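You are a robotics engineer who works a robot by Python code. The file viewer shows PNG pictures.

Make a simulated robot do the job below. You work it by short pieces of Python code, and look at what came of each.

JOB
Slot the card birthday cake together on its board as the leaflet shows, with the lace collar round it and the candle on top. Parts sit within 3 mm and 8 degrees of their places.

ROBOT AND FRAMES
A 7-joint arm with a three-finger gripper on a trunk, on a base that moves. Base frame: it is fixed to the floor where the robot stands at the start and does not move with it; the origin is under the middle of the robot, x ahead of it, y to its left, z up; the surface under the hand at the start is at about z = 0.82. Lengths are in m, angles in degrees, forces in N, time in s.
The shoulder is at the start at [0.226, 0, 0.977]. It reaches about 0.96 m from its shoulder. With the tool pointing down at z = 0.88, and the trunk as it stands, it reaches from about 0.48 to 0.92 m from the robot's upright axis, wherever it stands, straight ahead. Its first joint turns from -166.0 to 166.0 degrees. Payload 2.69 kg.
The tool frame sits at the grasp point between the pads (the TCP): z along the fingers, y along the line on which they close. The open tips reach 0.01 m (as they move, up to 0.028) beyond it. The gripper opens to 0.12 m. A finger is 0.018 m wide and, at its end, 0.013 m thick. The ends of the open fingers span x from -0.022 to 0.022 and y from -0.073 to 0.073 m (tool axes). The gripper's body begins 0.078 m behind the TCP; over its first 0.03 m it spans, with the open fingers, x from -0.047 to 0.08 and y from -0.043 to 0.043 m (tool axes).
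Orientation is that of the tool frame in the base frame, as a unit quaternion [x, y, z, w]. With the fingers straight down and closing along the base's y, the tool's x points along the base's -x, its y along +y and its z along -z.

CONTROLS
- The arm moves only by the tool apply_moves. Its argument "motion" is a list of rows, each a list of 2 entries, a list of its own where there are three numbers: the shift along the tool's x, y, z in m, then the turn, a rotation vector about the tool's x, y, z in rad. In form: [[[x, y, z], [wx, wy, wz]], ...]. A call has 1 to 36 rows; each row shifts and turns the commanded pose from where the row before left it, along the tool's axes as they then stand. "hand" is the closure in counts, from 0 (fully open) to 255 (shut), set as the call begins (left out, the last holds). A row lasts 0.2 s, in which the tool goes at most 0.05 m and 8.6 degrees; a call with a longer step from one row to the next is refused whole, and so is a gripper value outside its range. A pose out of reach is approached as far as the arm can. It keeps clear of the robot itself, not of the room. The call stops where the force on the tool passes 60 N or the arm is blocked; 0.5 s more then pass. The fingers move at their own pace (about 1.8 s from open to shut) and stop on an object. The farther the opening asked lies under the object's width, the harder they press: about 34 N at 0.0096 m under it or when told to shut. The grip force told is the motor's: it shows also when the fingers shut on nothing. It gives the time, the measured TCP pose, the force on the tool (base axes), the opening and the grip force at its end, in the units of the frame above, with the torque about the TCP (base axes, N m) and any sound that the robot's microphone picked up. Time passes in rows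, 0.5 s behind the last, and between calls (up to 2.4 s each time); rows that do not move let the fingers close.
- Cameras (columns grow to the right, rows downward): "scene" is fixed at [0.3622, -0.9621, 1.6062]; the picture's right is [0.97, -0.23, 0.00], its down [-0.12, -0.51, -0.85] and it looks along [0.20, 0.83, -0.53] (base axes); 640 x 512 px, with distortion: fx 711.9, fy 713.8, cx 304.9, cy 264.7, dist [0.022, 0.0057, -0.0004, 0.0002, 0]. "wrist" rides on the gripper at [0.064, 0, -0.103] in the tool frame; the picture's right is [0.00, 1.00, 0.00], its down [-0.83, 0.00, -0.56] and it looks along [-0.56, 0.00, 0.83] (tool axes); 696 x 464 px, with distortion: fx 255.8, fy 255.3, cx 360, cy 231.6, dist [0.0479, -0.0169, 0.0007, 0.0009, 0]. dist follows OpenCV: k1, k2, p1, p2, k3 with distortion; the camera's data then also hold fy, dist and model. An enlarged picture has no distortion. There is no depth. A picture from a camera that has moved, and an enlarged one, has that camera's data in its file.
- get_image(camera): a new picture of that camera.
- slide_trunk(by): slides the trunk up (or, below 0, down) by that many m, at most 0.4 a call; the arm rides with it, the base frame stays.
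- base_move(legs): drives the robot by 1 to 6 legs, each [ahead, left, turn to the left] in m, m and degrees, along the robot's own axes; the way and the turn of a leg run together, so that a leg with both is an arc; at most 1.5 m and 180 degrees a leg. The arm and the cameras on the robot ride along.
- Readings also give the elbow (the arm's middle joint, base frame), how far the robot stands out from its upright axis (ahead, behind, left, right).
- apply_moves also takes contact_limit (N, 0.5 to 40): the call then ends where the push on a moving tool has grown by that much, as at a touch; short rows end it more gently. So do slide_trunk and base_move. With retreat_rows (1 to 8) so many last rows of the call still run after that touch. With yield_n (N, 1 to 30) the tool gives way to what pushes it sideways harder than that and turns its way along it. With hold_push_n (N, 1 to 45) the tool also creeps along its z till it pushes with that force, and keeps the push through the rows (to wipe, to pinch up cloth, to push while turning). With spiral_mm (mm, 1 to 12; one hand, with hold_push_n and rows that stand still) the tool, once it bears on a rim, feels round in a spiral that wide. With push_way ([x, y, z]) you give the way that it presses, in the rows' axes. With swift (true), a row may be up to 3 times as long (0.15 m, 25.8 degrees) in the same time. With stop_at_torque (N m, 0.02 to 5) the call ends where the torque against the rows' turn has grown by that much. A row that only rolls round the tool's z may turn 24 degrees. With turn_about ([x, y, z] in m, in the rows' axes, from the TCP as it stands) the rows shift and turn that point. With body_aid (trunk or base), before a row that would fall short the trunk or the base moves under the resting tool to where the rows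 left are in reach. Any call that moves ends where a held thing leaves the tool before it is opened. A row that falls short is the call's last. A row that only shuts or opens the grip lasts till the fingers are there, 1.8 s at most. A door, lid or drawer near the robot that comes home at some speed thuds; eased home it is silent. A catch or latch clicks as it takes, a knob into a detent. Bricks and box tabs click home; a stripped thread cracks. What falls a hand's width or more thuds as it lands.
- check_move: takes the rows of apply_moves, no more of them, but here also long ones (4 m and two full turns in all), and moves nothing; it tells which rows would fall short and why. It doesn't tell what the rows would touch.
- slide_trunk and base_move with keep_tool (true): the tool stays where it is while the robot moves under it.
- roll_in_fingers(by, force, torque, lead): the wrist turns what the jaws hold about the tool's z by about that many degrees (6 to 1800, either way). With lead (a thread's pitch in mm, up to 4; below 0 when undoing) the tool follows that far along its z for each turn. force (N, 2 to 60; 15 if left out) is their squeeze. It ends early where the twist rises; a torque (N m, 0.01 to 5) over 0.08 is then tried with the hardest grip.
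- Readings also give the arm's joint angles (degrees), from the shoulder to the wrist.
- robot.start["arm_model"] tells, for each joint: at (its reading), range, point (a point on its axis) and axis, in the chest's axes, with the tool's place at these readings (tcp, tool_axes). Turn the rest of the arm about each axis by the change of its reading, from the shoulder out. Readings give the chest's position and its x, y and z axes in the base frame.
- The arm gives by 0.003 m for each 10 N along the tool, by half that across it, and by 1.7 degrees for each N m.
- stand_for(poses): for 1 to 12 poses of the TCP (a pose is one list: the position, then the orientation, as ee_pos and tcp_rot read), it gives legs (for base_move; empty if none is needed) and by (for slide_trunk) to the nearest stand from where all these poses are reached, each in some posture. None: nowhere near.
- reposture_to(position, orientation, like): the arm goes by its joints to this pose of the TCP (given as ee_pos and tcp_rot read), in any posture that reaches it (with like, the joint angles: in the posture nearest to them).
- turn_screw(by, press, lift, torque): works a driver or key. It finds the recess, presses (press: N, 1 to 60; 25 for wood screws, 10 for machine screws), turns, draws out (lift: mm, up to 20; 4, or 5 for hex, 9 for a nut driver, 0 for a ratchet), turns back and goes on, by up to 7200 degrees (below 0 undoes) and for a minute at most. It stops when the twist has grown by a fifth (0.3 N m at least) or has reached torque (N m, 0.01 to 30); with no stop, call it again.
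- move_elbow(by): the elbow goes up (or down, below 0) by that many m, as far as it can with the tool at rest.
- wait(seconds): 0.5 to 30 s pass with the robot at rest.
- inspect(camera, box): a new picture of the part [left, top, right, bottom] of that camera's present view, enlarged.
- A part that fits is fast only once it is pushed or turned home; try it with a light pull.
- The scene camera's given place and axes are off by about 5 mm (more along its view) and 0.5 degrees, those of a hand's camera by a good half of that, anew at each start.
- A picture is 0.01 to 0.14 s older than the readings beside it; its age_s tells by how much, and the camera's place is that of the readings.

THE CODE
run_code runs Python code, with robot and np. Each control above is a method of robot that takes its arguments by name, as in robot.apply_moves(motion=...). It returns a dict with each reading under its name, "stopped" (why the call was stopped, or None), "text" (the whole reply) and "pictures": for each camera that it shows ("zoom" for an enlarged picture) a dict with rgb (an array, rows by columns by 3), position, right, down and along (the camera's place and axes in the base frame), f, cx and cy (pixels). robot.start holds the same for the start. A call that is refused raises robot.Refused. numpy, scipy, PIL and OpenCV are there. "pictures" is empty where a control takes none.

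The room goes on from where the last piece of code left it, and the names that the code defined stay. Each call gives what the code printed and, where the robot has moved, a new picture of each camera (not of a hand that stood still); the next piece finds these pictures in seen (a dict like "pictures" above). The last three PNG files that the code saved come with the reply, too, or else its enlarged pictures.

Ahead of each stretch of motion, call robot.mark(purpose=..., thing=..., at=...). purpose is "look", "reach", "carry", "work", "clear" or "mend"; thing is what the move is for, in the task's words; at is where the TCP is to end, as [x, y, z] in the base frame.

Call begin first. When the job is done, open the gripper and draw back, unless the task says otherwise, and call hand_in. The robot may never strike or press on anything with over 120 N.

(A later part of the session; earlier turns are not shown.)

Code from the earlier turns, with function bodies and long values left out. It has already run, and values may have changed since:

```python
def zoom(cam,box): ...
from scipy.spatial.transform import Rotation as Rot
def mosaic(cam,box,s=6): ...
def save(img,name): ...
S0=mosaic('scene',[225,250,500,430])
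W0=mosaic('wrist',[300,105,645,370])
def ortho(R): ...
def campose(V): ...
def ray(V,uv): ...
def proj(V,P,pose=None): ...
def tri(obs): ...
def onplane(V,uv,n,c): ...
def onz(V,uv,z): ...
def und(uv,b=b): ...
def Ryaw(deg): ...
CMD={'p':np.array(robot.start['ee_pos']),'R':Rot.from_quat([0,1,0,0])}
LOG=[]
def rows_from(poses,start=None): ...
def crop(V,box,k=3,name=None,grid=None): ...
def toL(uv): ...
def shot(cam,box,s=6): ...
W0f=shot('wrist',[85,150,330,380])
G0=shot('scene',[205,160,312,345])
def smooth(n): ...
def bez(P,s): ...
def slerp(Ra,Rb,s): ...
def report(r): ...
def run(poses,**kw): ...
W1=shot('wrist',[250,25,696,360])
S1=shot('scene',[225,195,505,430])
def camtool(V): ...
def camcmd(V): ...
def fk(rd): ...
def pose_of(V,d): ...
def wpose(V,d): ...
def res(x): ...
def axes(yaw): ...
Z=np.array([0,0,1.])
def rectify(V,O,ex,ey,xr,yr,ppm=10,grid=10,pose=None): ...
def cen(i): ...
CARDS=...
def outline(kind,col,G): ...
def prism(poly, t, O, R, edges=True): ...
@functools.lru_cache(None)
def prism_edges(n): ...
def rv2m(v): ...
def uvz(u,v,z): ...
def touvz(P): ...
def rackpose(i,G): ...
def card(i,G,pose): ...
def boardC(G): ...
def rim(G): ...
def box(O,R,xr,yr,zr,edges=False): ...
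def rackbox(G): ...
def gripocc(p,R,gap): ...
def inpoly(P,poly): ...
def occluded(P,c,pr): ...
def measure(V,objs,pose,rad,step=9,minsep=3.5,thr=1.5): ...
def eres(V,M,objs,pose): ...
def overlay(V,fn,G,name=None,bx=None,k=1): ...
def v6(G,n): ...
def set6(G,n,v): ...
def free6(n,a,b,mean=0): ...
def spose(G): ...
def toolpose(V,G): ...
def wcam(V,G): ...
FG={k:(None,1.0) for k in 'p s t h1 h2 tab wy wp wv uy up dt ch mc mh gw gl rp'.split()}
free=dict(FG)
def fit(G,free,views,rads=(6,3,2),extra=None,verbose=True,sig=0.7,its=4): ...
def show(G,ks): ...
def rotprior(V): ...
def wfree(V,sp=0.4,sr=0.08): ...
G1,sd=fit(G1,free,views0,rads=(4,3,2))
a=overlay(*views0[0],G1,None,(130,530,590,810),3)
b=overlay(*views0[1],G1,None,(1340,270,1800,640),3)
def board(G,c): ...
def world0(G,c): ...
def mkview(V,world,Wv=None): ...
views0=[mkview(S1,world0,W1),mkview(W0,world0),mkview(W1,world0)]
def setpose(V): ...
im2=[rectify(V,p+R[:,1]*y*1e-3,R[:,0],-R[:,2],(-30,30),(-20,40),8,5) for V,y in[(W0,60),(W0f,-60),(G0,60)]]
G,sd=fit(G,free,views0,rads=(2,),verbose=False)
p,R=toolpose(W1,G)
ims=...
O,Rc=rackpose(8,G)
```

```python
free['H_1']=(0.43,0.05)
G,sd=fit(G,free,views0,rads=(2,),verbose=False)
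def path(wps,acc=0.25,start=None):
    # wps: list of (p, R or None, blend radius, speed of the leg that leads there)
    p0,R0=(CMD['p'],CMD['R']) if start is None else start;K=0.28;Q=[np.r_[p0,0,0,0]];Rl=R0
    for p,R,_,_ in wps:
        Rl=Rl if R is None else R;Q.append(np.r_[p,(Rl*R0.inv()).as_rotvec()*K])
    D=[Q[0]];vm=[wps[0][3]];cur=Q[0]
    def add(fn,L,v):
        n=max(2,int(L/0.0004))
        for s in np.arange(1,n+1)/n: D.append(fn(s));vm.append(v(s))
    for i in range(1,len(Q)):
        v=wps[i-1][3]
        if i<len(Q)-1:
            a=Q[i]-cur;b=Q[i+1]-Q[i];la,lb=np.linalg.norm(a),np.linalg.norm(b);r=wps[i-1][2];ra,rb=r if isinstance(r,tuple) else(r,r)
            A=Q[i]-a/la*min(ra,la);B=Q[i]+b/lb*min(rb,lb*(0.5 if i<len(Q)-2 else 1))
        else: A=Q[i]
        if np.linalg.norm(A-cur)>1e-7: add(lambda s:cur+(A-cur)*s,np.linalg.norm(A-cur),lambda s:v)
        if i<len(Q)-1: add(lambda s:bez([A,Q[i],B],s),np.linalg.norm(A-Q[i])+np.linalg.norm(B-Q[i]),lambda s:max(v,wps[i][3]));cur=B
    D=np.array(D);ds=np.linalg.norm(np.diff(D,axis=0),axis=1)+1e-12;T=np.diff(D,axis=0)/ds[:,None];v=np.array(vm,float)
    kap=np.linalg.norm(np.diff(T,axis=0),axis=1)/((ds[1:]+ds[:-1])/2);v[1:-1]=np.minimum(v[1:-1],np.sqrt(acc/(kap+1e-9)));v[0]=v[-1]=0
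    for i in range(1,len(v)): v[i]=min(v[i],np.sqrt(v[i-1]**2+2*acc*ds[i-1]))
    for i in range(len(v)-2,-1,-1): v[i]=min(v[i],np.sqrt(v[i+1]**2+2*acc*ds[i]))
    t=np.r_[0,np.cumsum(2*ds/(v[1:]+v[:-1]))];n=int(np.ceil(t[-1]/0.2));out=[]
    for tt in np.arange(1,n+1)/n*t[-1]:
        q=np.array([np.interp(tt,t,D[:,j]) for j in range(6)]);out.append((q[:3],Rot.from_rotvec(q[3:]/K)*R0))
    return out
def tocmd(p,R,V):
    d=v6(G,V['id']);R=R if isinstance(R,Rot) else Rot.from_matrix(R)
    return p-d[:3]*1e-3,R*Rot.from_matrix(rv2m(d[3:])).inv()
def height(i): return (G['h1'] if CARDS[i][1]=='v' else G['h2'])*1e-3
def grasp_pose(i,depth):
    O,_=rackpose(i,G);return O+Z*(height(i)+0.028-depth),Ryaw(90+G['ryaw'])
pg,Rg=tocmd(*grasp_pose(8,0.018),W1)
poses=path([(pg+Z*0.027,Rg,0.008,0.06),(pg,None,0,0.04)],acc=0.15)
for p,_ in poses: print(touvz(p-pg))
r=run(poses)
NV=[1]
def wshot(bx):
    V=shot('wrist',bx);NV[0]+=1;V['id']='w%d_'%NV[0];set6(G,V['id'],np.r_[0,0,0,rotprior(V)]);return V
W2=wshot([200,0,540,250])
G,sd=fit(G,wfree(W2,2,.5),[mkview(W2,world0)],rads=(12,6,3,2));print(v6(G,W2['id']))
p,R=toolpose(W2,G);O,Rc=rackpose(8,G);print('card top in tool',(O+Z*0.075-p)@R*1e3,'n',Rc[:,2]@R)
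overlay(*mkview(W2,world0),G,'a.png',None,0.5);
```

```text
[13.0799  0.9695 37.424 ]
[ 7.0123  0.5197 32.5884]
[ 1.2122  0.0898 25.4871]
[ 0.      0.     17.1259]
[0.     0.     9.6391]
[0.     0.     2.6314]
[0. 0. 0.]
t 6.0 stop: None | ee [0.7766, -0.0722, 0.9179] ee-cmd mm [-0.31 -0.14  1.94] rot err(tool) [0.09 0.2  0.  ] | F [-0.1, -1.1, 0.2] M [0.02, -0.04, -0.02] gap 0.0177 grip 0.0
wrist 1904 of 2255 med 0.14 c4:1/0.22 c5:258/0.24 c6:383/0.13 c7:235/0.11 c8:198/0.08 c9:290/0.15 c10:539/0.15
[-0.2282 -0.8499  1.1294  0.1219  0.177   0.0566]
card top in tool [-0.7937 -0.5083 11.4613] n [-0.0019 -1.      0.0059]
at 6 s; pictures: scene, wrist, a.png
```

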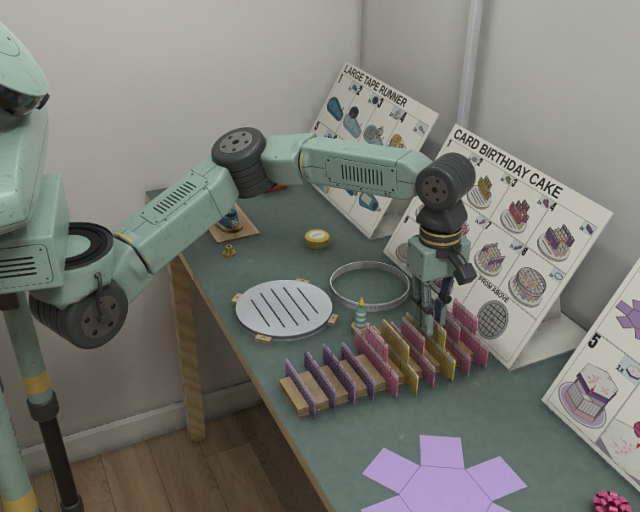

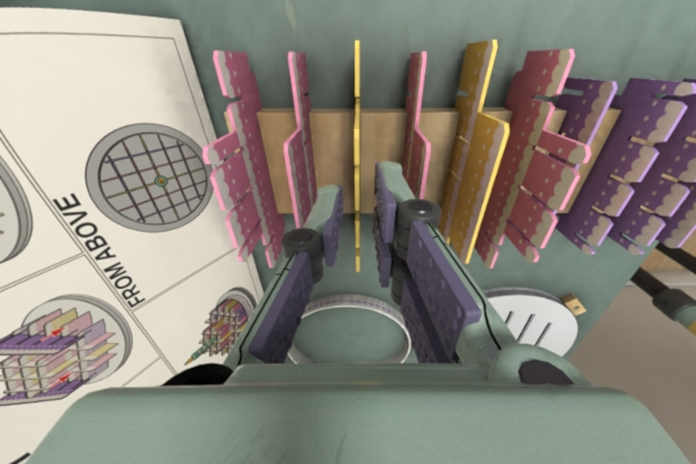

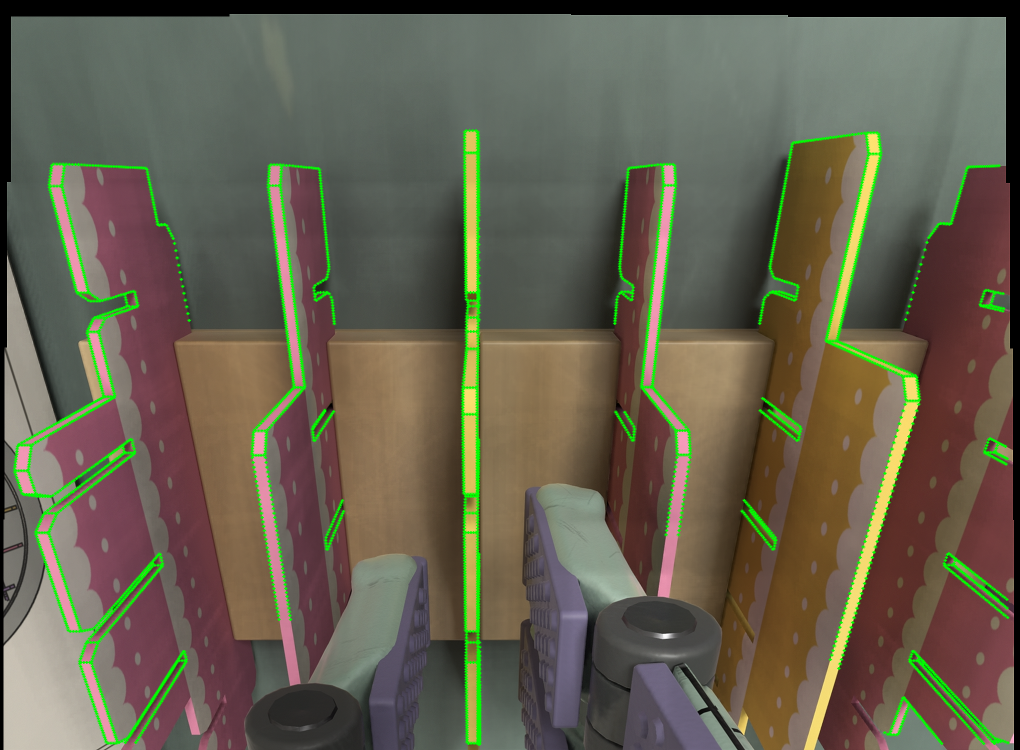

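```python
def cloud(pr,d=0.002):
    X=pr['X'];out=[]
    for a,b in prism_edges(len(pr['poly'])):
        n=max(2,int(np.linalg.norm(X[a]-X[b])/d)+1);out.append(np.linspace(X[a],X[b],n))
    return np.vstack(out)
def pdist(P,pr):
    q=(P-pr['O'])@pr['R'];a=pr['poly'];dz=np.abs(q[:,2])-pr['t']/2
    lb=np.maximum(dz,np.maximum(a.min(0)-q[:,:2],q[:,:2]-a.max(0)).max(1));m=lb<0.02
    if not m.any(): return 0.02
    q=q[m];dz=dz[m];e=np.roll(a,-1,0)-a;w=q[:,None,:2]-a;t=((w*e).sum(2)/(e*e).sum(1)).clip(0,1);d=np.linalg.norm(w-t[...,None]*e,axis=2).min(1);d=np.where(inpoly(q[:,:2],a),-d,d)
    return min(0.02,(np.hypot(np.maximum(d,0),np.maximum(dz,0))+np.minimum(np.maximum(d,dz),0)).min())
for V in(S0,S1,W0,W1): setpose(V)
FL=tri([(S1,(820,610)),(W0,(1011,1153))])[0];print('flame',FL,touvz(FL))
STATE={i:'rack' for i in CARDS};PLACED={}
def fingers(p,R,gap):
    g=gap*500
    return [box(p,R,(-9,9),(-g-13,-g),(-20,28)),box(p,R,(-22,-4),(g,g+13),(-20,28)),box(p,R,(4,22),(g,g+13),(-20,28)),box(p,R,(-10,10),(-g-20.5,-g-6),(-30,-16)),box(p,R,(-23,23),(g+6,g+20.5),(-30,-16))]
def obstacles():
    o={'c%d'%i:card(i,G,rackpose(i,G) if STATE[i]=='rack' else placedpose(i,G)) for i in CARDS if STATE[i]!='hand'}
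    o['candle']=box(FL,np.eye(3),(-10,10),(-10,10),(-80,0));return o
def clearance(poses,held=None,gap=0.002,start=None):
    I=np.eye(3);pts=[cloud(b,0.004) for b in fingers(np.zeros(3),I,gap)]
    if held is not None: pts.append(cloud(held,0.002) if isinstance(held,dict) else held)
    pts=np.vstack(pts);ob=obstacles();best={k:0.02 for k in ob};prev=start or(CMD['p'],CMD['R'])
    for p,R in poses:
        n=max(1,int(np.linalg.norm(p-prev[0])/0.004))
        for s in np.arange(1,n+1)/n:
            P=slerp(prev[1],R,s).apply(pts)+prev[0]+(p-prev[0])*s
            for k,o in ob.items(): best[k]=min(best[k],pdist(P,o))
        prev=(p,R)
    return {k:round(float(v)*1e3,1) for k,v in best.items() if v<0.02}
HB=np.array([[-1,0,0],[0,0,-1],[0,-1,0]],float).T   # card axes in the tool
def handpose(i,G,n='h'):
    d=v6(G,'%s%d_'%(n,i));R=rv2m(d[3:])@HB;return d[:3]*1e-3,R
set6(G,'h8_',[-0.8,0,86.5,0,0,0]);STATE[8]='hand'
def slotpose(kind,k,G):
    u,v=axes(G['byaw']-(0 if kind=='A' else 90));return boardC(G)+u*k*G['p']*1e-3,np.array([v,Z,u]).T
def tool_for(i,k,h):
    O,R=slotpose(CARDS[i][0],k,G);o,r=handpose(i,G);Rt=R@r.T;return O+Z*h-Rt@o,Rot.from_matrix(Rt)
ph,Rh=tool_for(8,0,0.015);p0=CMD['p']
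poses=path([(p0+Z*0.112,None,(0.085,0.05),0.10),(np.r_[ph[:2],p0[2]+0.10],Rh,(0.09,0.055),0.19),(ph,None,0,0.06)])
print(len(poses),clearance(poses,card(8,G,handpose(8,G))))
```

```text
flame [0.6885 0.028  0.8947] [ 680.6206 -107.4536  894.6964]
19 {'c7': 18.8, 'c9': 19.0}
at 6 s; pictures: none, as the robot has not moved
```

```python
def still(n=1): return [(CMD['p'].copy(),CMD['R'])]*n
r=run(still(1),hand=255)
assert 0.0<=r['finger_gap']<0.004 and r['stopped'] is None
robot.mark(purpose='carry',thing='yellow slot-up card',at=[float(a) for a in tool_for(8,0,0)[0]])
r=run(poses);print(r['text'])
W3=wshot([170,10,560,270]);S3=shot('scene',[225,230,345,350])
save(np.hstack([crop(W3,(0,0,2340,1560),0.5)[:720],S3['rgb']]),'a.png')
```

```text
t 7.0 stop: None | ee [0.7767, -0.0722, 0.9178] ee-cmd mm [-0.21 -0.14  1.84] rot err(tool) [0.09 0.2  0.  ] | F [0.0, 0.0, 0.1] M [0.01, -0.04, 0.04] gap 0.0021 grip 30.0
t 11.2 stop: None | ee [0.5685, 0.121, 0.9323] ee-cmd mm [0.65 0.65 0.18] rot err(tool) [0.16 0.02 0.15] | F [0.0, 0.8, -0.1] M [0.04, 0.03, -0.06] gap 0.0021 grip 30.4
time_s: 11.2
ee_pos: [0.5685, 0.121, 0.9323]
tcp_rot: [0.772, -0.636, 0.001, -0.001]
contact_force: [0.0, 0.8, -0.1]
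moment: [0.04, 0.03, -0.06]
finger_gap: 0.0021
grasp_force: 30.4
joint angles: [-84.0, 104.2, 65.9, 122.3, 64.7, 101.7, 34.9]
elbow: [0.2946, 0.3369, 1.0838]
joints allow a turn about the tool's z of: [140.0, -40.0]
trunk travel left (down, up): [-0.554, 0.059]
robot x, y, heading: [0.0019, -0.0015, 0.3]
stands out: [0.619, 0.306, 0.413, 0.306]
chest position: [0.1256, -0.0014, 0.9777]
chest axes: [[1.0, 0.0, 0.0], [0.0, 1.0, 0.0], [0.0, 0.0, 1.0]]
at 11 s; pictures: scene, wrist, a.png
```

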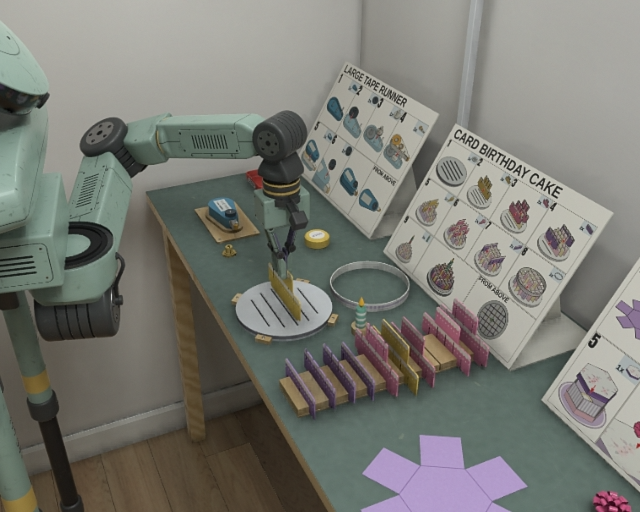

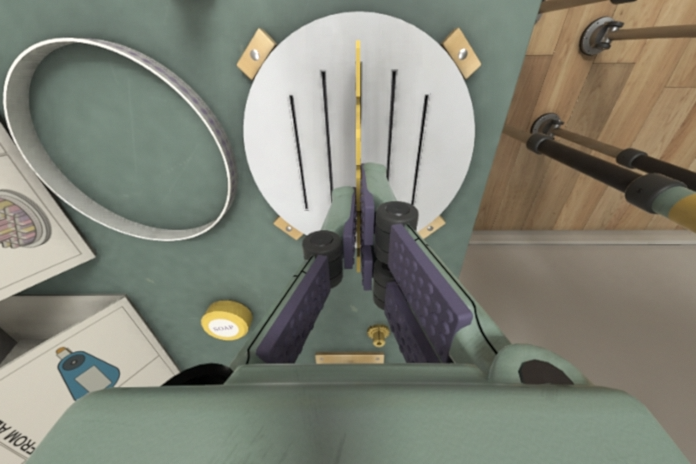

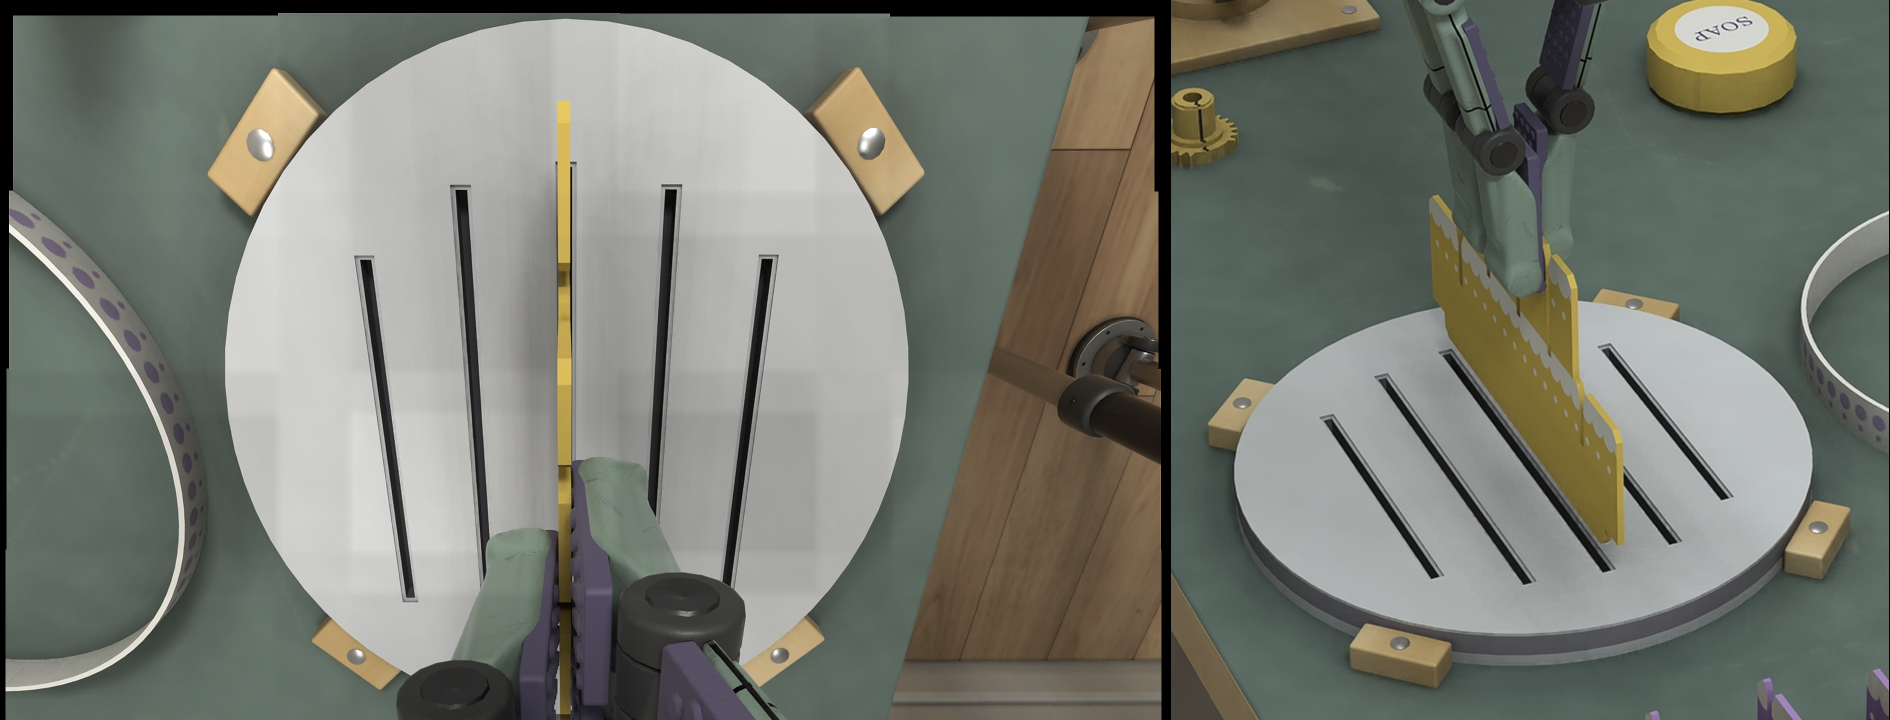

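```python
def placedpose(i,G):
    O,R=slotpose(CARDS[i][0],PLACED[i],G);d=v6(G,'p%d_'%i);return O+R@d[:3]*1e-3,R@rv2m(d[3:])
def heldpose(i,G,W):
    p,R=toolpose(W,G);o,r=handpose(i,G);return p+R@o,R@r
def mkworld(W,rack=True):
    st=dict(STATE)
    def world(G,c):
        o={}
        for i,s in st.items():
            if s=='rack' and not rack: continue
            o['c%d'%i]=card(i,G,rackpose(i,G) if s=='rack' else heldpose(i,G,W) if s=='hand' else placedpose(i,G))
        o['board']=board(G,c);o['rim']=rim(G);o['slab']=box(boardC(G),np.eye(3),(-75,75),(-75,75),(-12,-0.3))
        if rack: o['rack']=rackbox(G)
        return o
    return world
def offset(i,k,W):
    O,R=slotpose(CARDS[i][0],k,G);o,r=heldpose(i,G,W)
    print('tool err',v6(G,W['id']).round(2),'in hand',v6(G,'h%d_'%i).round(2))
    print('card vs slot: along,up,across mm',((o-O)@R*1e3).round(2),' lean,yaw,pitch deg',np.degrees(Rot.from_matrix(R.T@r).as_rotvec()).round(2))
w=mkworld(W3,False);v3=[mkview(W3,w),mkview(S3,w,W3)]
f=wfree(W3,2,.5);f.update(free6('h8_',1,.5,None))
G,sd=fit(G,f,v3,rads=(10,5,3,2));offset(8,0,W3)
fa=dict(free);fa.update(f);fa.update(wfree(W3,.7,.1));fa.update(wfree(W2,.7,.1))
G,sd=fit(G,fa,views0+[mkview(W2,world0)]+v3,rads=(2,));show(G,fa);offset(8,0,W3)
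save(np.hstack([overlay(*v3[0],G,None,(680,180,1600,900),1),overlay(*v3[1],G)]),'a.png')
```

```text
wrist 730 of 751 med 0.18 c8:188/0.16 board:237/0.13 rim:305/0.25
scene 280 of 326 med 0.15 c8:104/0.14 board:97/0.18 rim:79/0.12
tool err [ 0.31 -0.24  0.19  0.12 -0.01  0.11] in hand [-1.07 -0.18 86.18  0.17 -0.18  0.06]
card vs slot: along,up,across mm [-0.02 15.51  0.63]  lean,yaw,pitch deg [-0.29 -0.17  0.19]
scene 1954 of 2091 med 0.09 c1:136/0.09 c2:139/0.08 c3:139/0.08 c4:132/0.05 c5:222/0.12 c6:188/0.10 c7:186/0.10 c8:190/0.10 c9:120/0.09 c10:155/0.08 board:258/0.08 rim:89/0.07
wrist 1032 of 1204 med 0.11 c1:175/0.07 c2:143/0.10 c3:114/0.09 c4:96/0.10 c5:105/0.13 c6:87/0.16 c7:33/0.10 c8:13/0.14 board:168/0.11 rim:98/0.15
wrist 3171 of 3580 med 0.11 c1:103/0.05 c2:376/0.12 c3:433/0.11 c4:159/0.08 c5:602/0.12 c6:378/0.14 c7:248/0.10 c8:222/0.10 c9:231/0.12 c10:366/0.08 board:12/0.32 rim:41/0.13
wrist 1890 of 2226 med 0.13 c4:1/0.11 c5:250/0.20 c6:379/0.12 c7:234/0.12 c8:198/0.10 c9:289/0.13 c10:539/0.14
wrist 728 of 752 med 0.16 c8:186/0.17 board:237/0.08 rim:305/0.24
scene 282 of 326 med 0.1 c8:105/0.11 board:98/0.15 rim:79/0.07
p=24.00 s=1.38 t=2.09 h1=40.08 h2=75.08 tab=7.99 wy=74.02 wp=69.68 wv=55.47 uy=42.00 up=33.78 dt=10.02 ch=3.01 mc=1.74 mh=4.05 gw=2.44 gl=1.52 rp=34.01 Rb=90.06 ryaw=11.22 ru=509.91 rv=-222.28 rz=822.37 byaw=11.21 bu=580.28 bv=7.67 bz=830.37 S_0=-0.49 S_1=12.99 S_2=-5.80 S_3=-0.03 S_4=0.29 S_5=0.17 H_0=2.29 H_1=0.43 H_2=-0.88 H_3=-0.23 H_4=0.08 H_5=-0.07 w0_0=-0.13 w0_1=-0.12 w0_2=0.01 w0_3=-0.02 w0_4=0.01 w0_5=0.05 w1_0=0.19 w1_1=0.35 w1_2=-0.49 w1_3=-0.22 w1_4=-0.00 w1_5=-0.06 gw2=1.34 gd=0.97 gl2=0.36 w3_0=0.17 w3_1=-0.04 w3_2=-0.09 w3_3=0.11 w3_4=0.01 w3_5=0.11 h8_0=-1.02 h8_1=-0.14 h8_2=86.16 h8_3=0.16 h8_4=-0.17 h8_5=0.02 w2_0=-0.23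 w2_1=-0.52 w2_2=0.87 w2_3=0.12 w2_4=0.17 w2_5=0.04
tool err [ 0.17 -0.04 -0.09  0.11  0.01  0.11] in hand [-1.02 -0.14 86.16  0.16 -0.17  0.02]
card vs slot: along,up,across mm [ 0.01 15.5   0.62]  lean,yaw,pitch deg [-0.27 -0.16  0.17]
at 11 s; pictures: a.png
```

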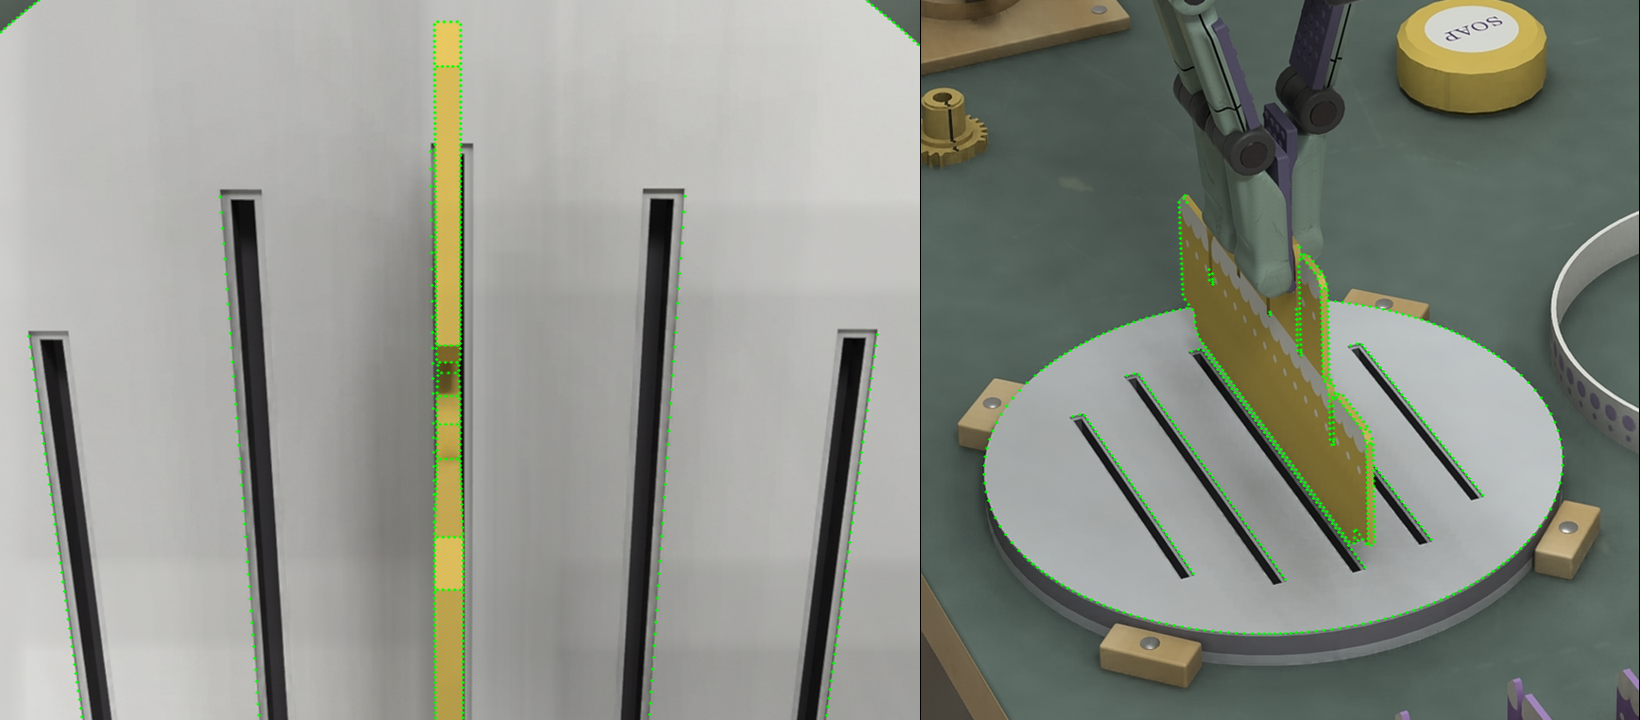

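```python
def hover_fit(i,k,wb=[240,10,480,235],sb=[230,250,337,340],rads=(8,4,2),pic=True):
    W=wshot(wb);S=shot('scene',sb);w=mkworld(W,False);vs=[mkview(W,w),mkview(S,w,W)]
    f=wfree(W,2,.5);f.update(free6('h%d_'%i,1,.5,None))
    for j in CARDS:
        if STATE[j]=='placed': f.update(free6('p%d_'%j,.3,.6,None))
    g,sd=fit(G,f,vs,rads=rads);G.update(g);offset(i,k,W)
    if pic:
        a=overlay(*vs[0],G,None,None,0.55);b=overlay(*vs[1],G,None,None,a.shape[0]/S['rgb'].shape[0]);h=min(len(a),len(b));save(np.hstack([a[:h],b[:h]]),'a.png')
    return W,S
pc,Rc=tocmd(*tool_for(8,0,0.0095),W3)
r=run(path([(pc+Z*0.002,Rc,0.002,0.02),(pc,None,0,0.02)],acc=0.1))
W4,S4=hover_fit(8,0)
```

```text
t 12.1 stop: None | ee [0.5677, 0.121, 0.9264] ee-cmd mm [0.1  0.46 0.28] rot err(tool) [ 0.43 -0.15  0.31] | F [0.0, -0.2, -0.5] M [0.01, 0.0, 0.0] gap 0.0021 grip 29.9
wrist 704 of 737 med 0.13 c8:172/0.14 board:234/0.09 rim:298/0.24
scene 281 of 294 med 0.19 c8:117/0.11 board:86/0.28 rim:78/0.13
tool err [ 0.5  -0.12  0.38  0.39 -0.15  0.27] in hand [-1.02 -0.11 86.1   0.15 -0.18  0.  ]
card vs slot: along,up,across mm [ 0.09 10.04  0.71]  lean,yaw,pitch deg [-0.27 -0.14  0.17]
at 12 s; pictures: scene, wrist, a.png
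```

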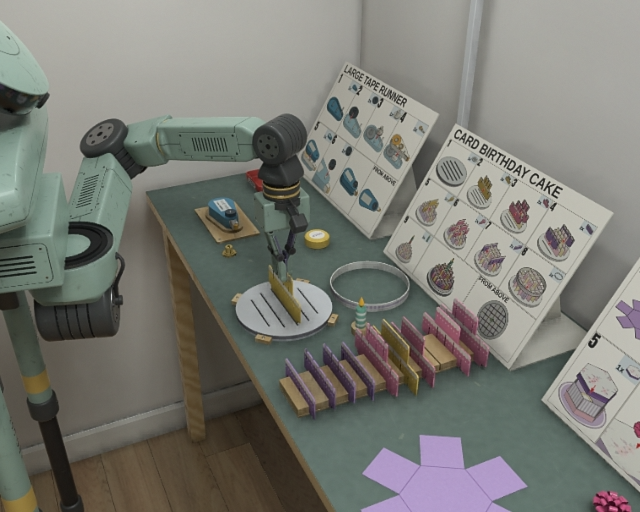

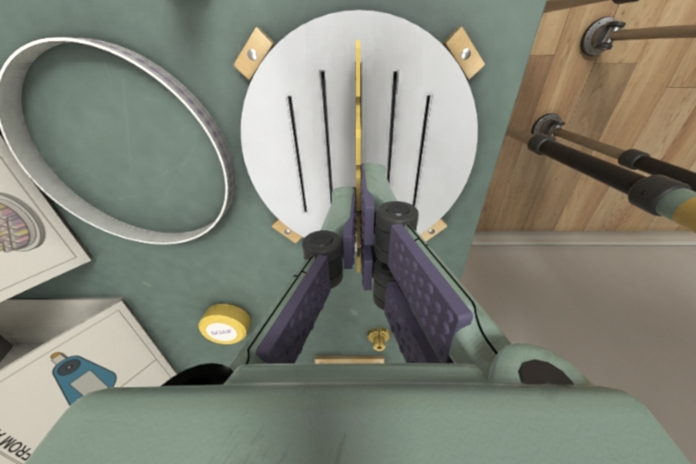

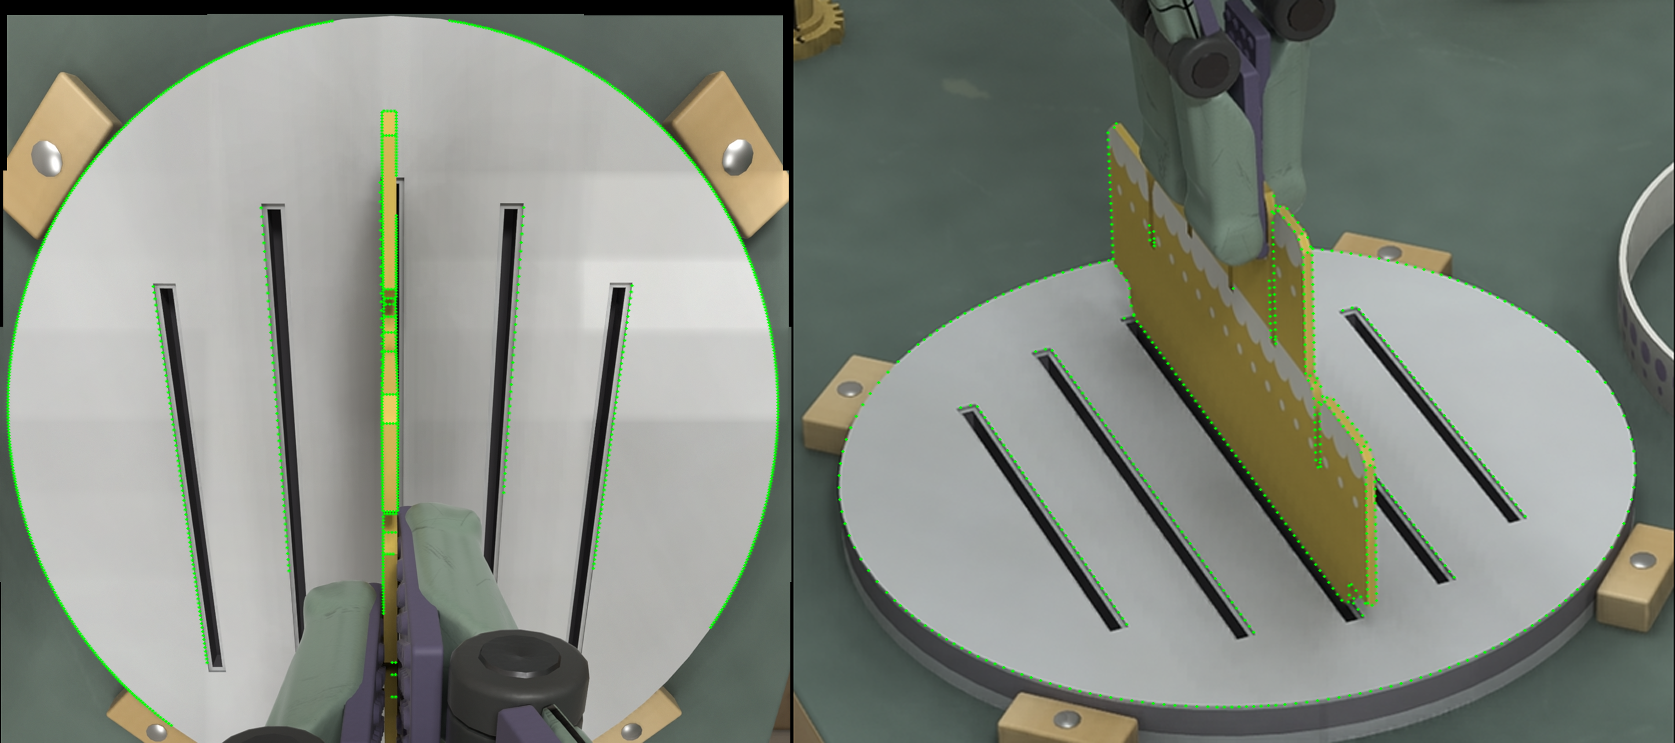

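```python
print(r['text'])
for p,R,rd in LOG:
    a,b=fk(rd);print(rd['joint angles'],rd['chest position'],'fk-cmd',((a+[0.1261,0,0.9764]-p)*1e3).round(2),np.degrees((R.inv()*b).as_rotvec()).round(2))
print(rows_from(path([(pc+Z*0.002,Rc,0.002,0.02),(pc,None,0,0.02)],acc=0.1,start=LOG[-2][:2]),start=LOG[-2][:2]))
```

```text
time_s: 12.1
ee_pos: [0.5677, 0.121, 0.9264]
tcp_rot: [0.772, -0.636, 0.001, -0.001]
contact_force: [0.0, -0.2, -0.5]
moment: [0.01, 0.0, 0.0]
finger_gap: 0.0021
grasp_force: 29.9
joint angles: [-84.1, 103.8, 66.5, 122.8, 65.4, 101.3, 34.8]
elbow: [0.293, 0.3399, 1.0755]
joints allow a turn about the tool's z of: [140.0, -50.0]
trunk travel left (down, up): [-0.554, 0.059]
robot x, y, heading: [0.0019, -0.0015, 0.3]
stands out: [0.619, 0.306, 0.414, 0.306]
chest position: [0.1256, -0.0014, 0.9777]
chest axes: [[1.0, 0.0, 0.0], [0.0, 1.0, 0.0], [0.0, 0.0, 1.0]]
[-34.3, 112.4, 84.7, 76.4, 69.0, 100.1, 34.5] [0.1265, -0.0001, 0.9775] fk-cmd [0.04 0.01 0.57] [-0.24 -0.04  0.01]
[-37.1, 110.2, 85.7, 84.2, 70.5, 95.8, 30.0] [0.1264, -0.0002, 0.9775] fk-cmd [0.13 0.19 1.47] [0.13 0.06 0.01]
[-37.1, 110.2, 85.7, 84.2, 70.5, 95.8, 30.0] [0.1264, -0.0002, 0.9775] fk-cmd [0.13 0.19 1.47] [0.13 0.06 0.01]
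[-84.0, 104.2, 65.9, 122.3, 64.7, 101.7, 34.9] [0.1256, -0.0014, 0.9777] fk-cmd [ 0.17  0.09 -0.81] [0.05 0.02 0.07]
[-84.1, 103.8, 66.5, 122.8, 65.4, 101.3, 34.8] [0.1256, -0.0014, 0.9777] fk-cmd [ 0.59  0.39 -0.46] [ 0.39 -0.23  0.19]
[[[-8.025433188196158e-05, 7.264145172594495e-05, 0.0013582370232423369], [-0.0015868199289653295, 0.0009862029995453122, -0.0009685249343606832]], [[-0.00014365892940107402, 0.00012195055406944443, 0.0031596657425964625], [-0.002776484009586418, 0.0017255750375085874, -0.001694643446337231]], [[-1.970136839649207e-05, 7.656082056894216e-06, 0.0014818485699100374], [-0.0003095140313748514, 0.00019236188087344837, -0.00018891372073735538]]]
at 12 s; pictures: none, as the robot has not moved
```

```python
ub,vb=axes(G['byaw'])
r=run([(CMD['p']-ub*0.0007-Z*0.0015,CMD['R'])])
print(r['joint angles'])
W5,S5=hover_fit(8,0,pic=False)
save(crop(W5,(560,150,900,500),2),'a.png')
```

```text
t 12.6 stop: None | ee [0.567, 0.1203, 0.9266] ee-cmd mm [ 0.09 -0.11  1.98] rot err(tool) [-0.41  0.09  0.31] | F [0.5, -0.2, -0.4] M [0.02, -0.01, -0.02] gap 0.0021 grip 30.4
[-84.0, 103.6, 66.7, 122.5, 65.0, 101.5, 35.0]
wrist 720 of 720 med 0.16 c8:193/0.16 board:269/0.12 rim:258/0.26
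scene 289 of 293 med 0.26 c8:125/0.34 board:85/0.28 rim:79/0.13
tool err [ 0.37  0.39  0.6  -0.32  0.2   0.28] in hand [-0.92 -0.05 86.64  0.1  -0.   -0.05]
card vs slot: along,up,across mm [-0.01  8.22 -1.17]  lean,yaw,pitch deg [ 0.49 -0.09 -0.37]
at 13 s; pictures: scene, wrist, a.png
```

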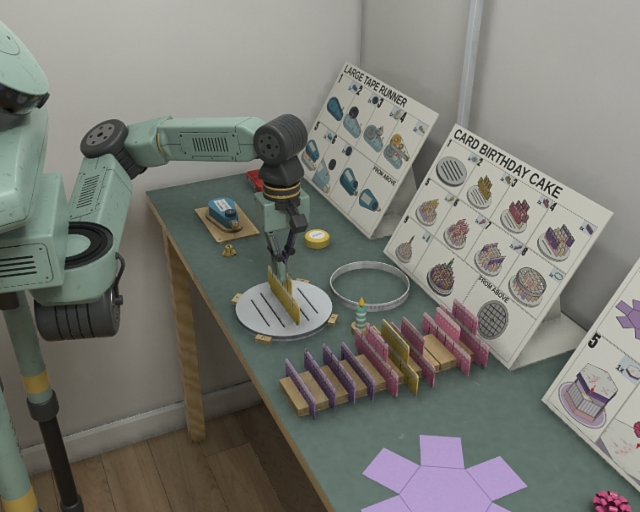

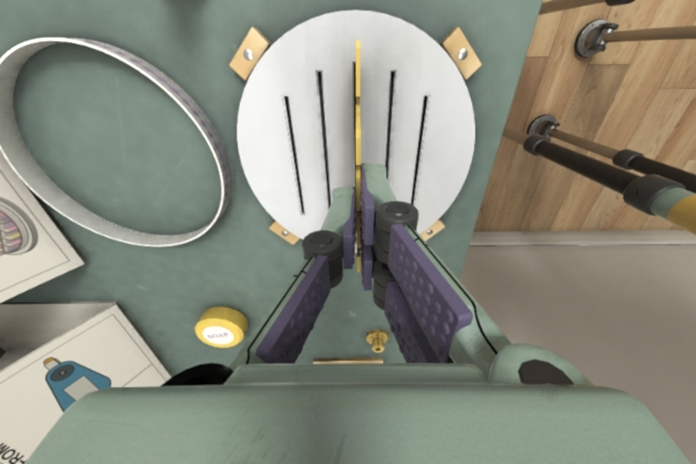

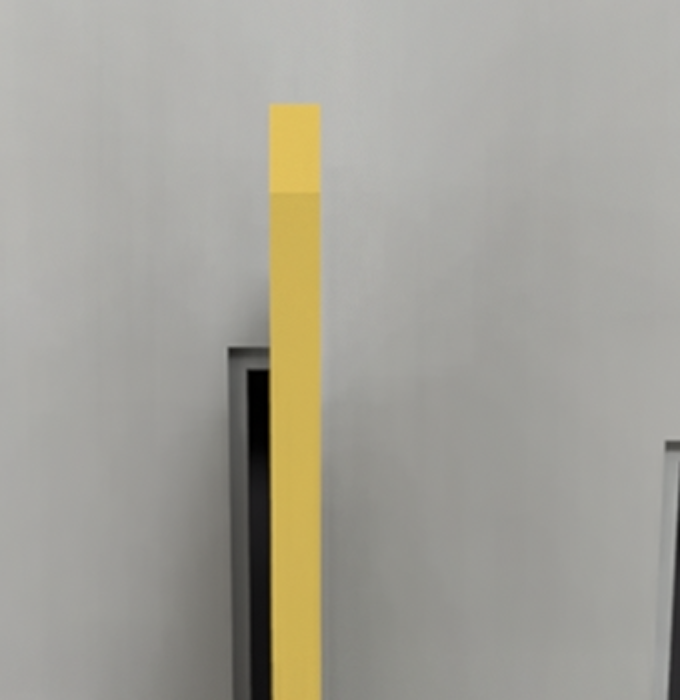

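```python
r=robot.wait(seconds=1.0);report(r);print(r['joint angles'])
set6(G,'h8_',[-1.02,-0.12,86.13,0.15,-0.18,0])
W6,S6=hover_fit(8,0,pic=False,rads=(12,6,3,2))
save(crop(W6,(560,150,900,500),2),'a.png')
```

```text
t 13.6 stop: None | ee [0.5673, 0.1202, 0.9264] ee-cmd mm [ 0.39 -0.21  1.78] rot err(tool) [-0.23 -0.05  0.31] | F [0.3, -0.5, -0.5] M [0.0, -0.02, -0.02] gap 0.0021 grip 30.0
[-84.0, 103.6, 66.8, 122.5, 65.0, 101.5, 35.0]
wrist 767 of 768 med 0.16 c8:234/0.17 board:269/0.11 rim:264/0.23
scene 285 of 289 med 0.23 c8:122/0.17 board:84/0.28 rim:79/0.13
tool err [ 0.68  0.2   0.43 -0.28  0.12  0.27] in hand [-0.99 -0.14 86.39  0.16 -0.1  -0.  ]
card vs slot: along,up,across mm [-0.08  8.3  -0.75]  lean,yaw,pitch deg [ 0.39 -0.13 -0.19]
at 14 s; pictures: scene, wrist, a.png
```

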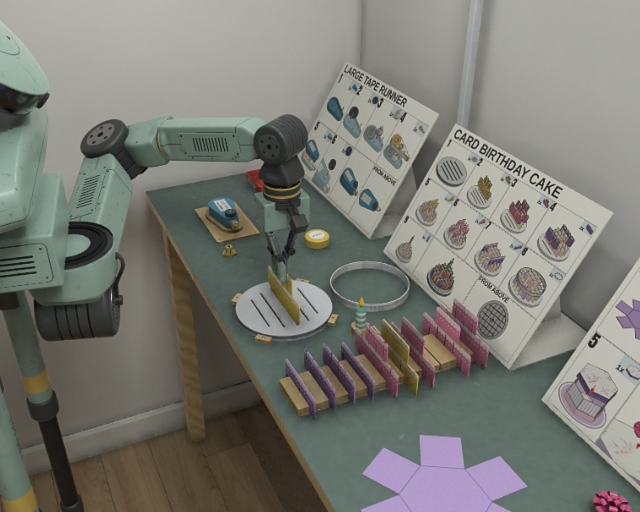

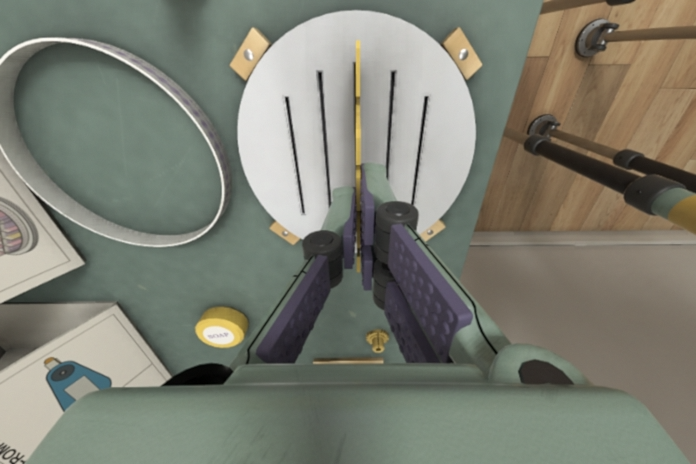

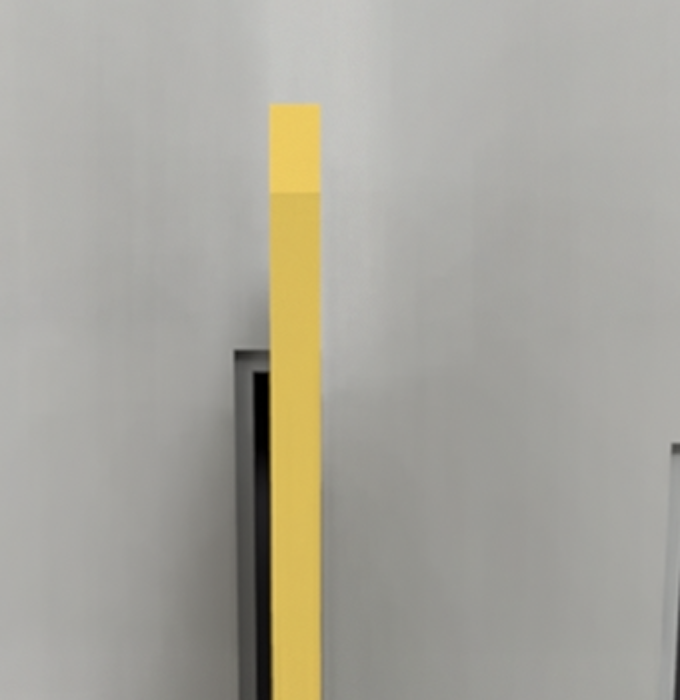

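```python
robot.mark(purpose='work',thing='yellow slot-up card',at=[float(a) for a in tool_for(8,0,0)[0]])
p0=CMD['p'].copy()
poses=[(p0+ub*0.0004*min(1,k/1)-Z*0.0012*k,CMD['R']) for k in range(1,9)]
r=run(poses,contact_limit=6);print(r['text'])
```

```text
t 15.5 stop: None | ee [0.5674, 0.121, 0.9164] ee-cmd mm [0.1  0.51 1.38] rot err(tool) [-0.23 -0.05  0.22] | F [-0.1, 0.1, 3.1] M [0.06, 0.01, 0.02] gap 0.0021 grip 30.9
time_s: 15.5
ee_pos: [0.5674, 0.121, 0.9164]
tcp_rot: [0.772, -0.635, -0.002, 0.004]
contact_force: [-0.1, 0.1, 3.1]
moment: [0.06, 0.01, 0.02]
finger_gap: 0.0021
grasp_force: 30.9
joint angles: [-84.0, 103.1, 67.7, 123.2, 66.0, 100.8, 34.8]
elbow: [0.2933, 0.3405, 1.0725]
joints allow a turn about the tool's z of: [140.0, -50.0]
trunk travel left (down, up): [-0.554, 0.059]
robot x, y, heading: [0.0019, -0.0015, 0.3]
stands out: [0.621, 0.306, 0.415, 0.306]
chest position: [0.1255, -0.0015, 0.9778]
chest axes: [[1.0, 0.0, 0.0002], [0.0, 1.0, 0.0001], [-0.0002, -0.0001, 1.0]]
at 16 s; pictures: scene, wrist
```

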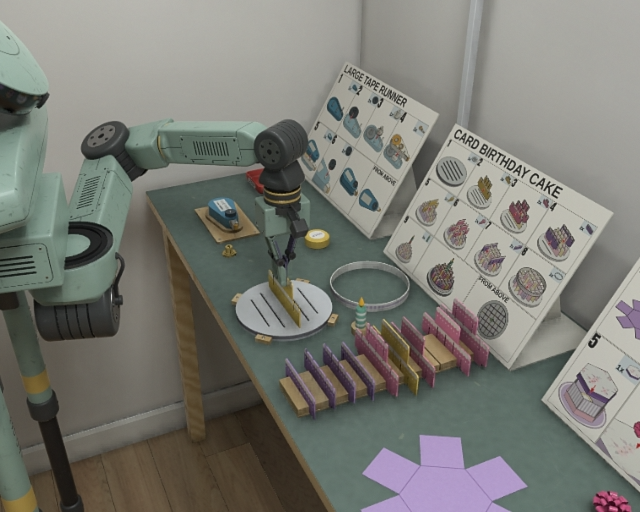

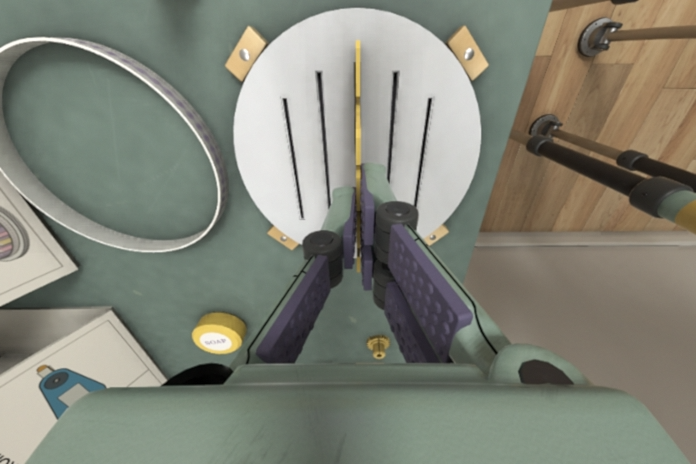

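```python
W7,S7=hover_fit(8,0,rads=(16,8,3,2))
```

```text
wrist 723 of 723 med 0.16 c8:234/0.16 board:270/0.11 rim:219/0.26
scene 264 of 268 med 0.15 c8:95/0.17 board:91/0.15 rim:78/0.11
tool err [ 0.69  0.02  1.59 -0.21  0.05  0.26] in hand [-1.01 -0.19 86.26  0.2  -0.15  0.01]
card vs slot: along,up,across mm [-0.11 -0.02 -0.22]  lean,yaw,pitch deg [ 0.28 -0.13 -0.07]
at 16 s; pictures: a.png
```

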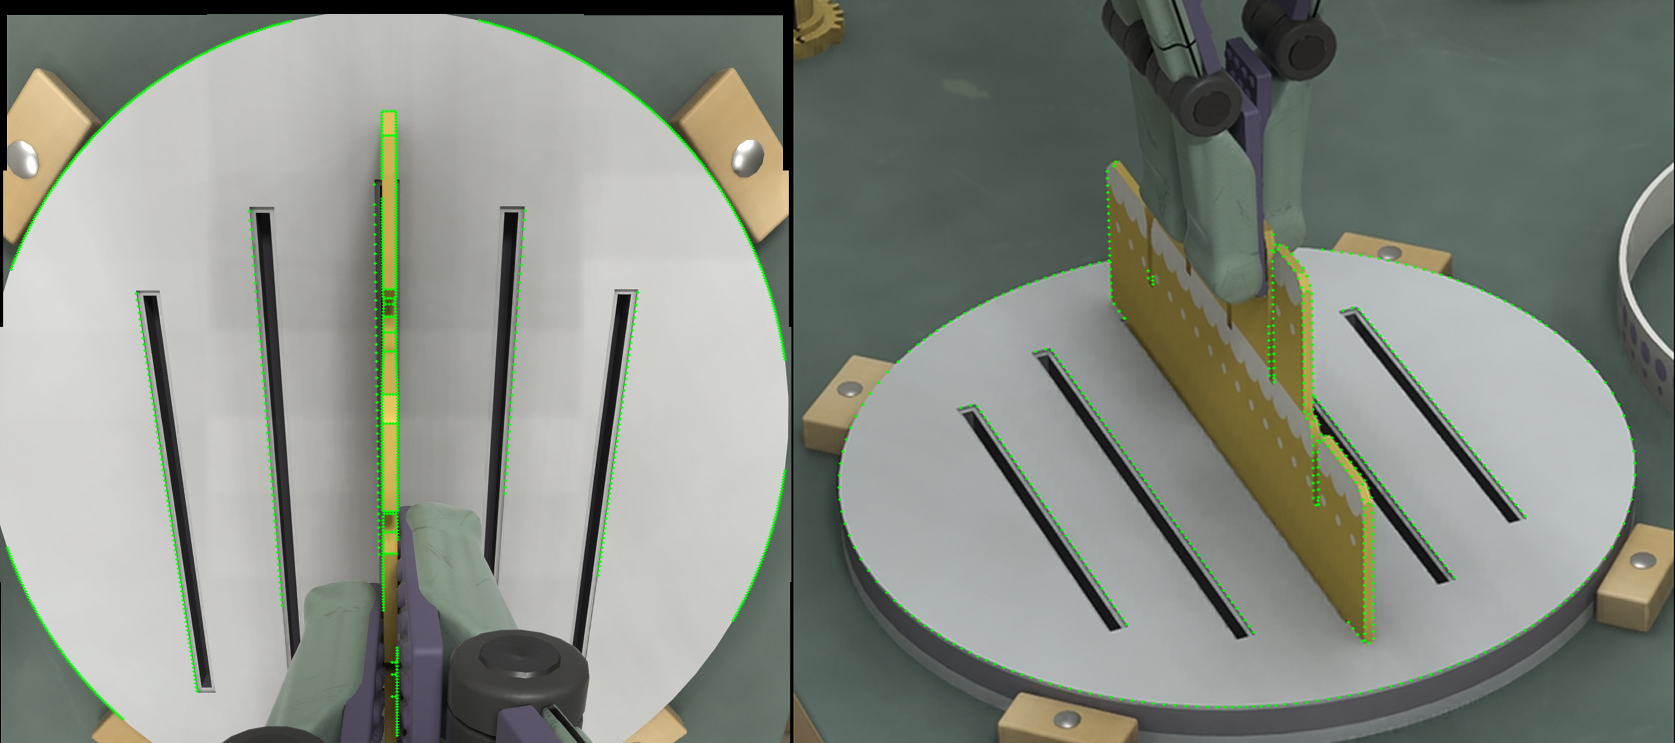

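```python
p0=CMD['p'].copy()
r=run([(p0-Z*0.0012,CMD['R']),(p0-Z*0.0024,CMD['R'])]);print([l for l in r['text'].split('\n') if 'sound' in l or 'click' in l or 'heard' in l],set(r)-set(robot.start))
r=run([(p0,CMD['R']),(p0+Z*0.0018,CMD['R'])]+[(p0+Z*0.0018,CMD['R'])]*2);print(r['text'])
W8,S8=hover_fit(8,0,rads=(8,3,2),pic=False)
```

```text
t 16.1 stop: None | ee [0.5673, 0.1209, 0.9164] ee-cmd mm [-0.    0.41  3.78] rot err(tool) [-0.14 -0.13  0.22] | F [-0.1, 0.9, 11.1] M [0.08, -0.01, 0.02] gap 0.0021 grip 30.2
[] {"joints allow a turn about the tool's z of"}
t 17.0 stop: None | ee [0.5673, 0.121, 0.9164] ee-cmd mm [-0.    0.51 -0.42] rot err(tool) [-0.23 -0.05  0.22] | F [0.2, 0.8, -0.5] M [0.04, -0.03, 0.01] gap 0.0021 grip 30.4
time_s: 17.0
ee_pos: [0.5673, 0.121, 0.9164]
tcp_rot: [0.772, -0.635, -0.002, 0.004]
contact_force: [0.2, 0.8, -0.5]
mean force: [0.72, -0.35, 1.35]
moment: [0.04, -0.03, 0.01]
finger_gap: 0.0021
grasp_force: 30.4
joint angles: [-84.0, 103.1, 67.7, 123.2, 66.0, 100.9, 34.8]
elbow: [0.2933, 0.3405, 1.0725]
joints allow a turn about the tool's z of: [140.0, -50.0]
trunk travel left (down, up): [-0.554, 0.059]
robot x, y, heading: [0.0019, -0.0015, 0.3]
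stands out: [0.621, 0.306, 0.415, 0.306]
chest position: [0.1256, -0.0014, 0.9776]
chest axes: [[1.0, 0.0, 0.0], [0.0, 1.0, 0.0], [0.0, 0.0, 1.0]]
wrist 685 of 686 med 0.16 c8:190/0.19 board:271/0.11 rim:224/0.26
scene 263 of 271 med 0.15 c8:94/0.18 board:91/0.14 rim:78/0.11
tool err [ 0.59  0.03 -0.19 -0.22  0.07  0.26] in hand [-1.01 -0.26 86.25  0.28 -0.15 -0.01]
card vs slot: along,up,across mm [-0.11  0.01 -0.25]  lean,yaw,pitch deg [ 0.21 -0.11 -0.09]
at 17 s; pictures: scene, wrist, 236_zoom.png, 237_zoom.png, 238_zoom.png
```

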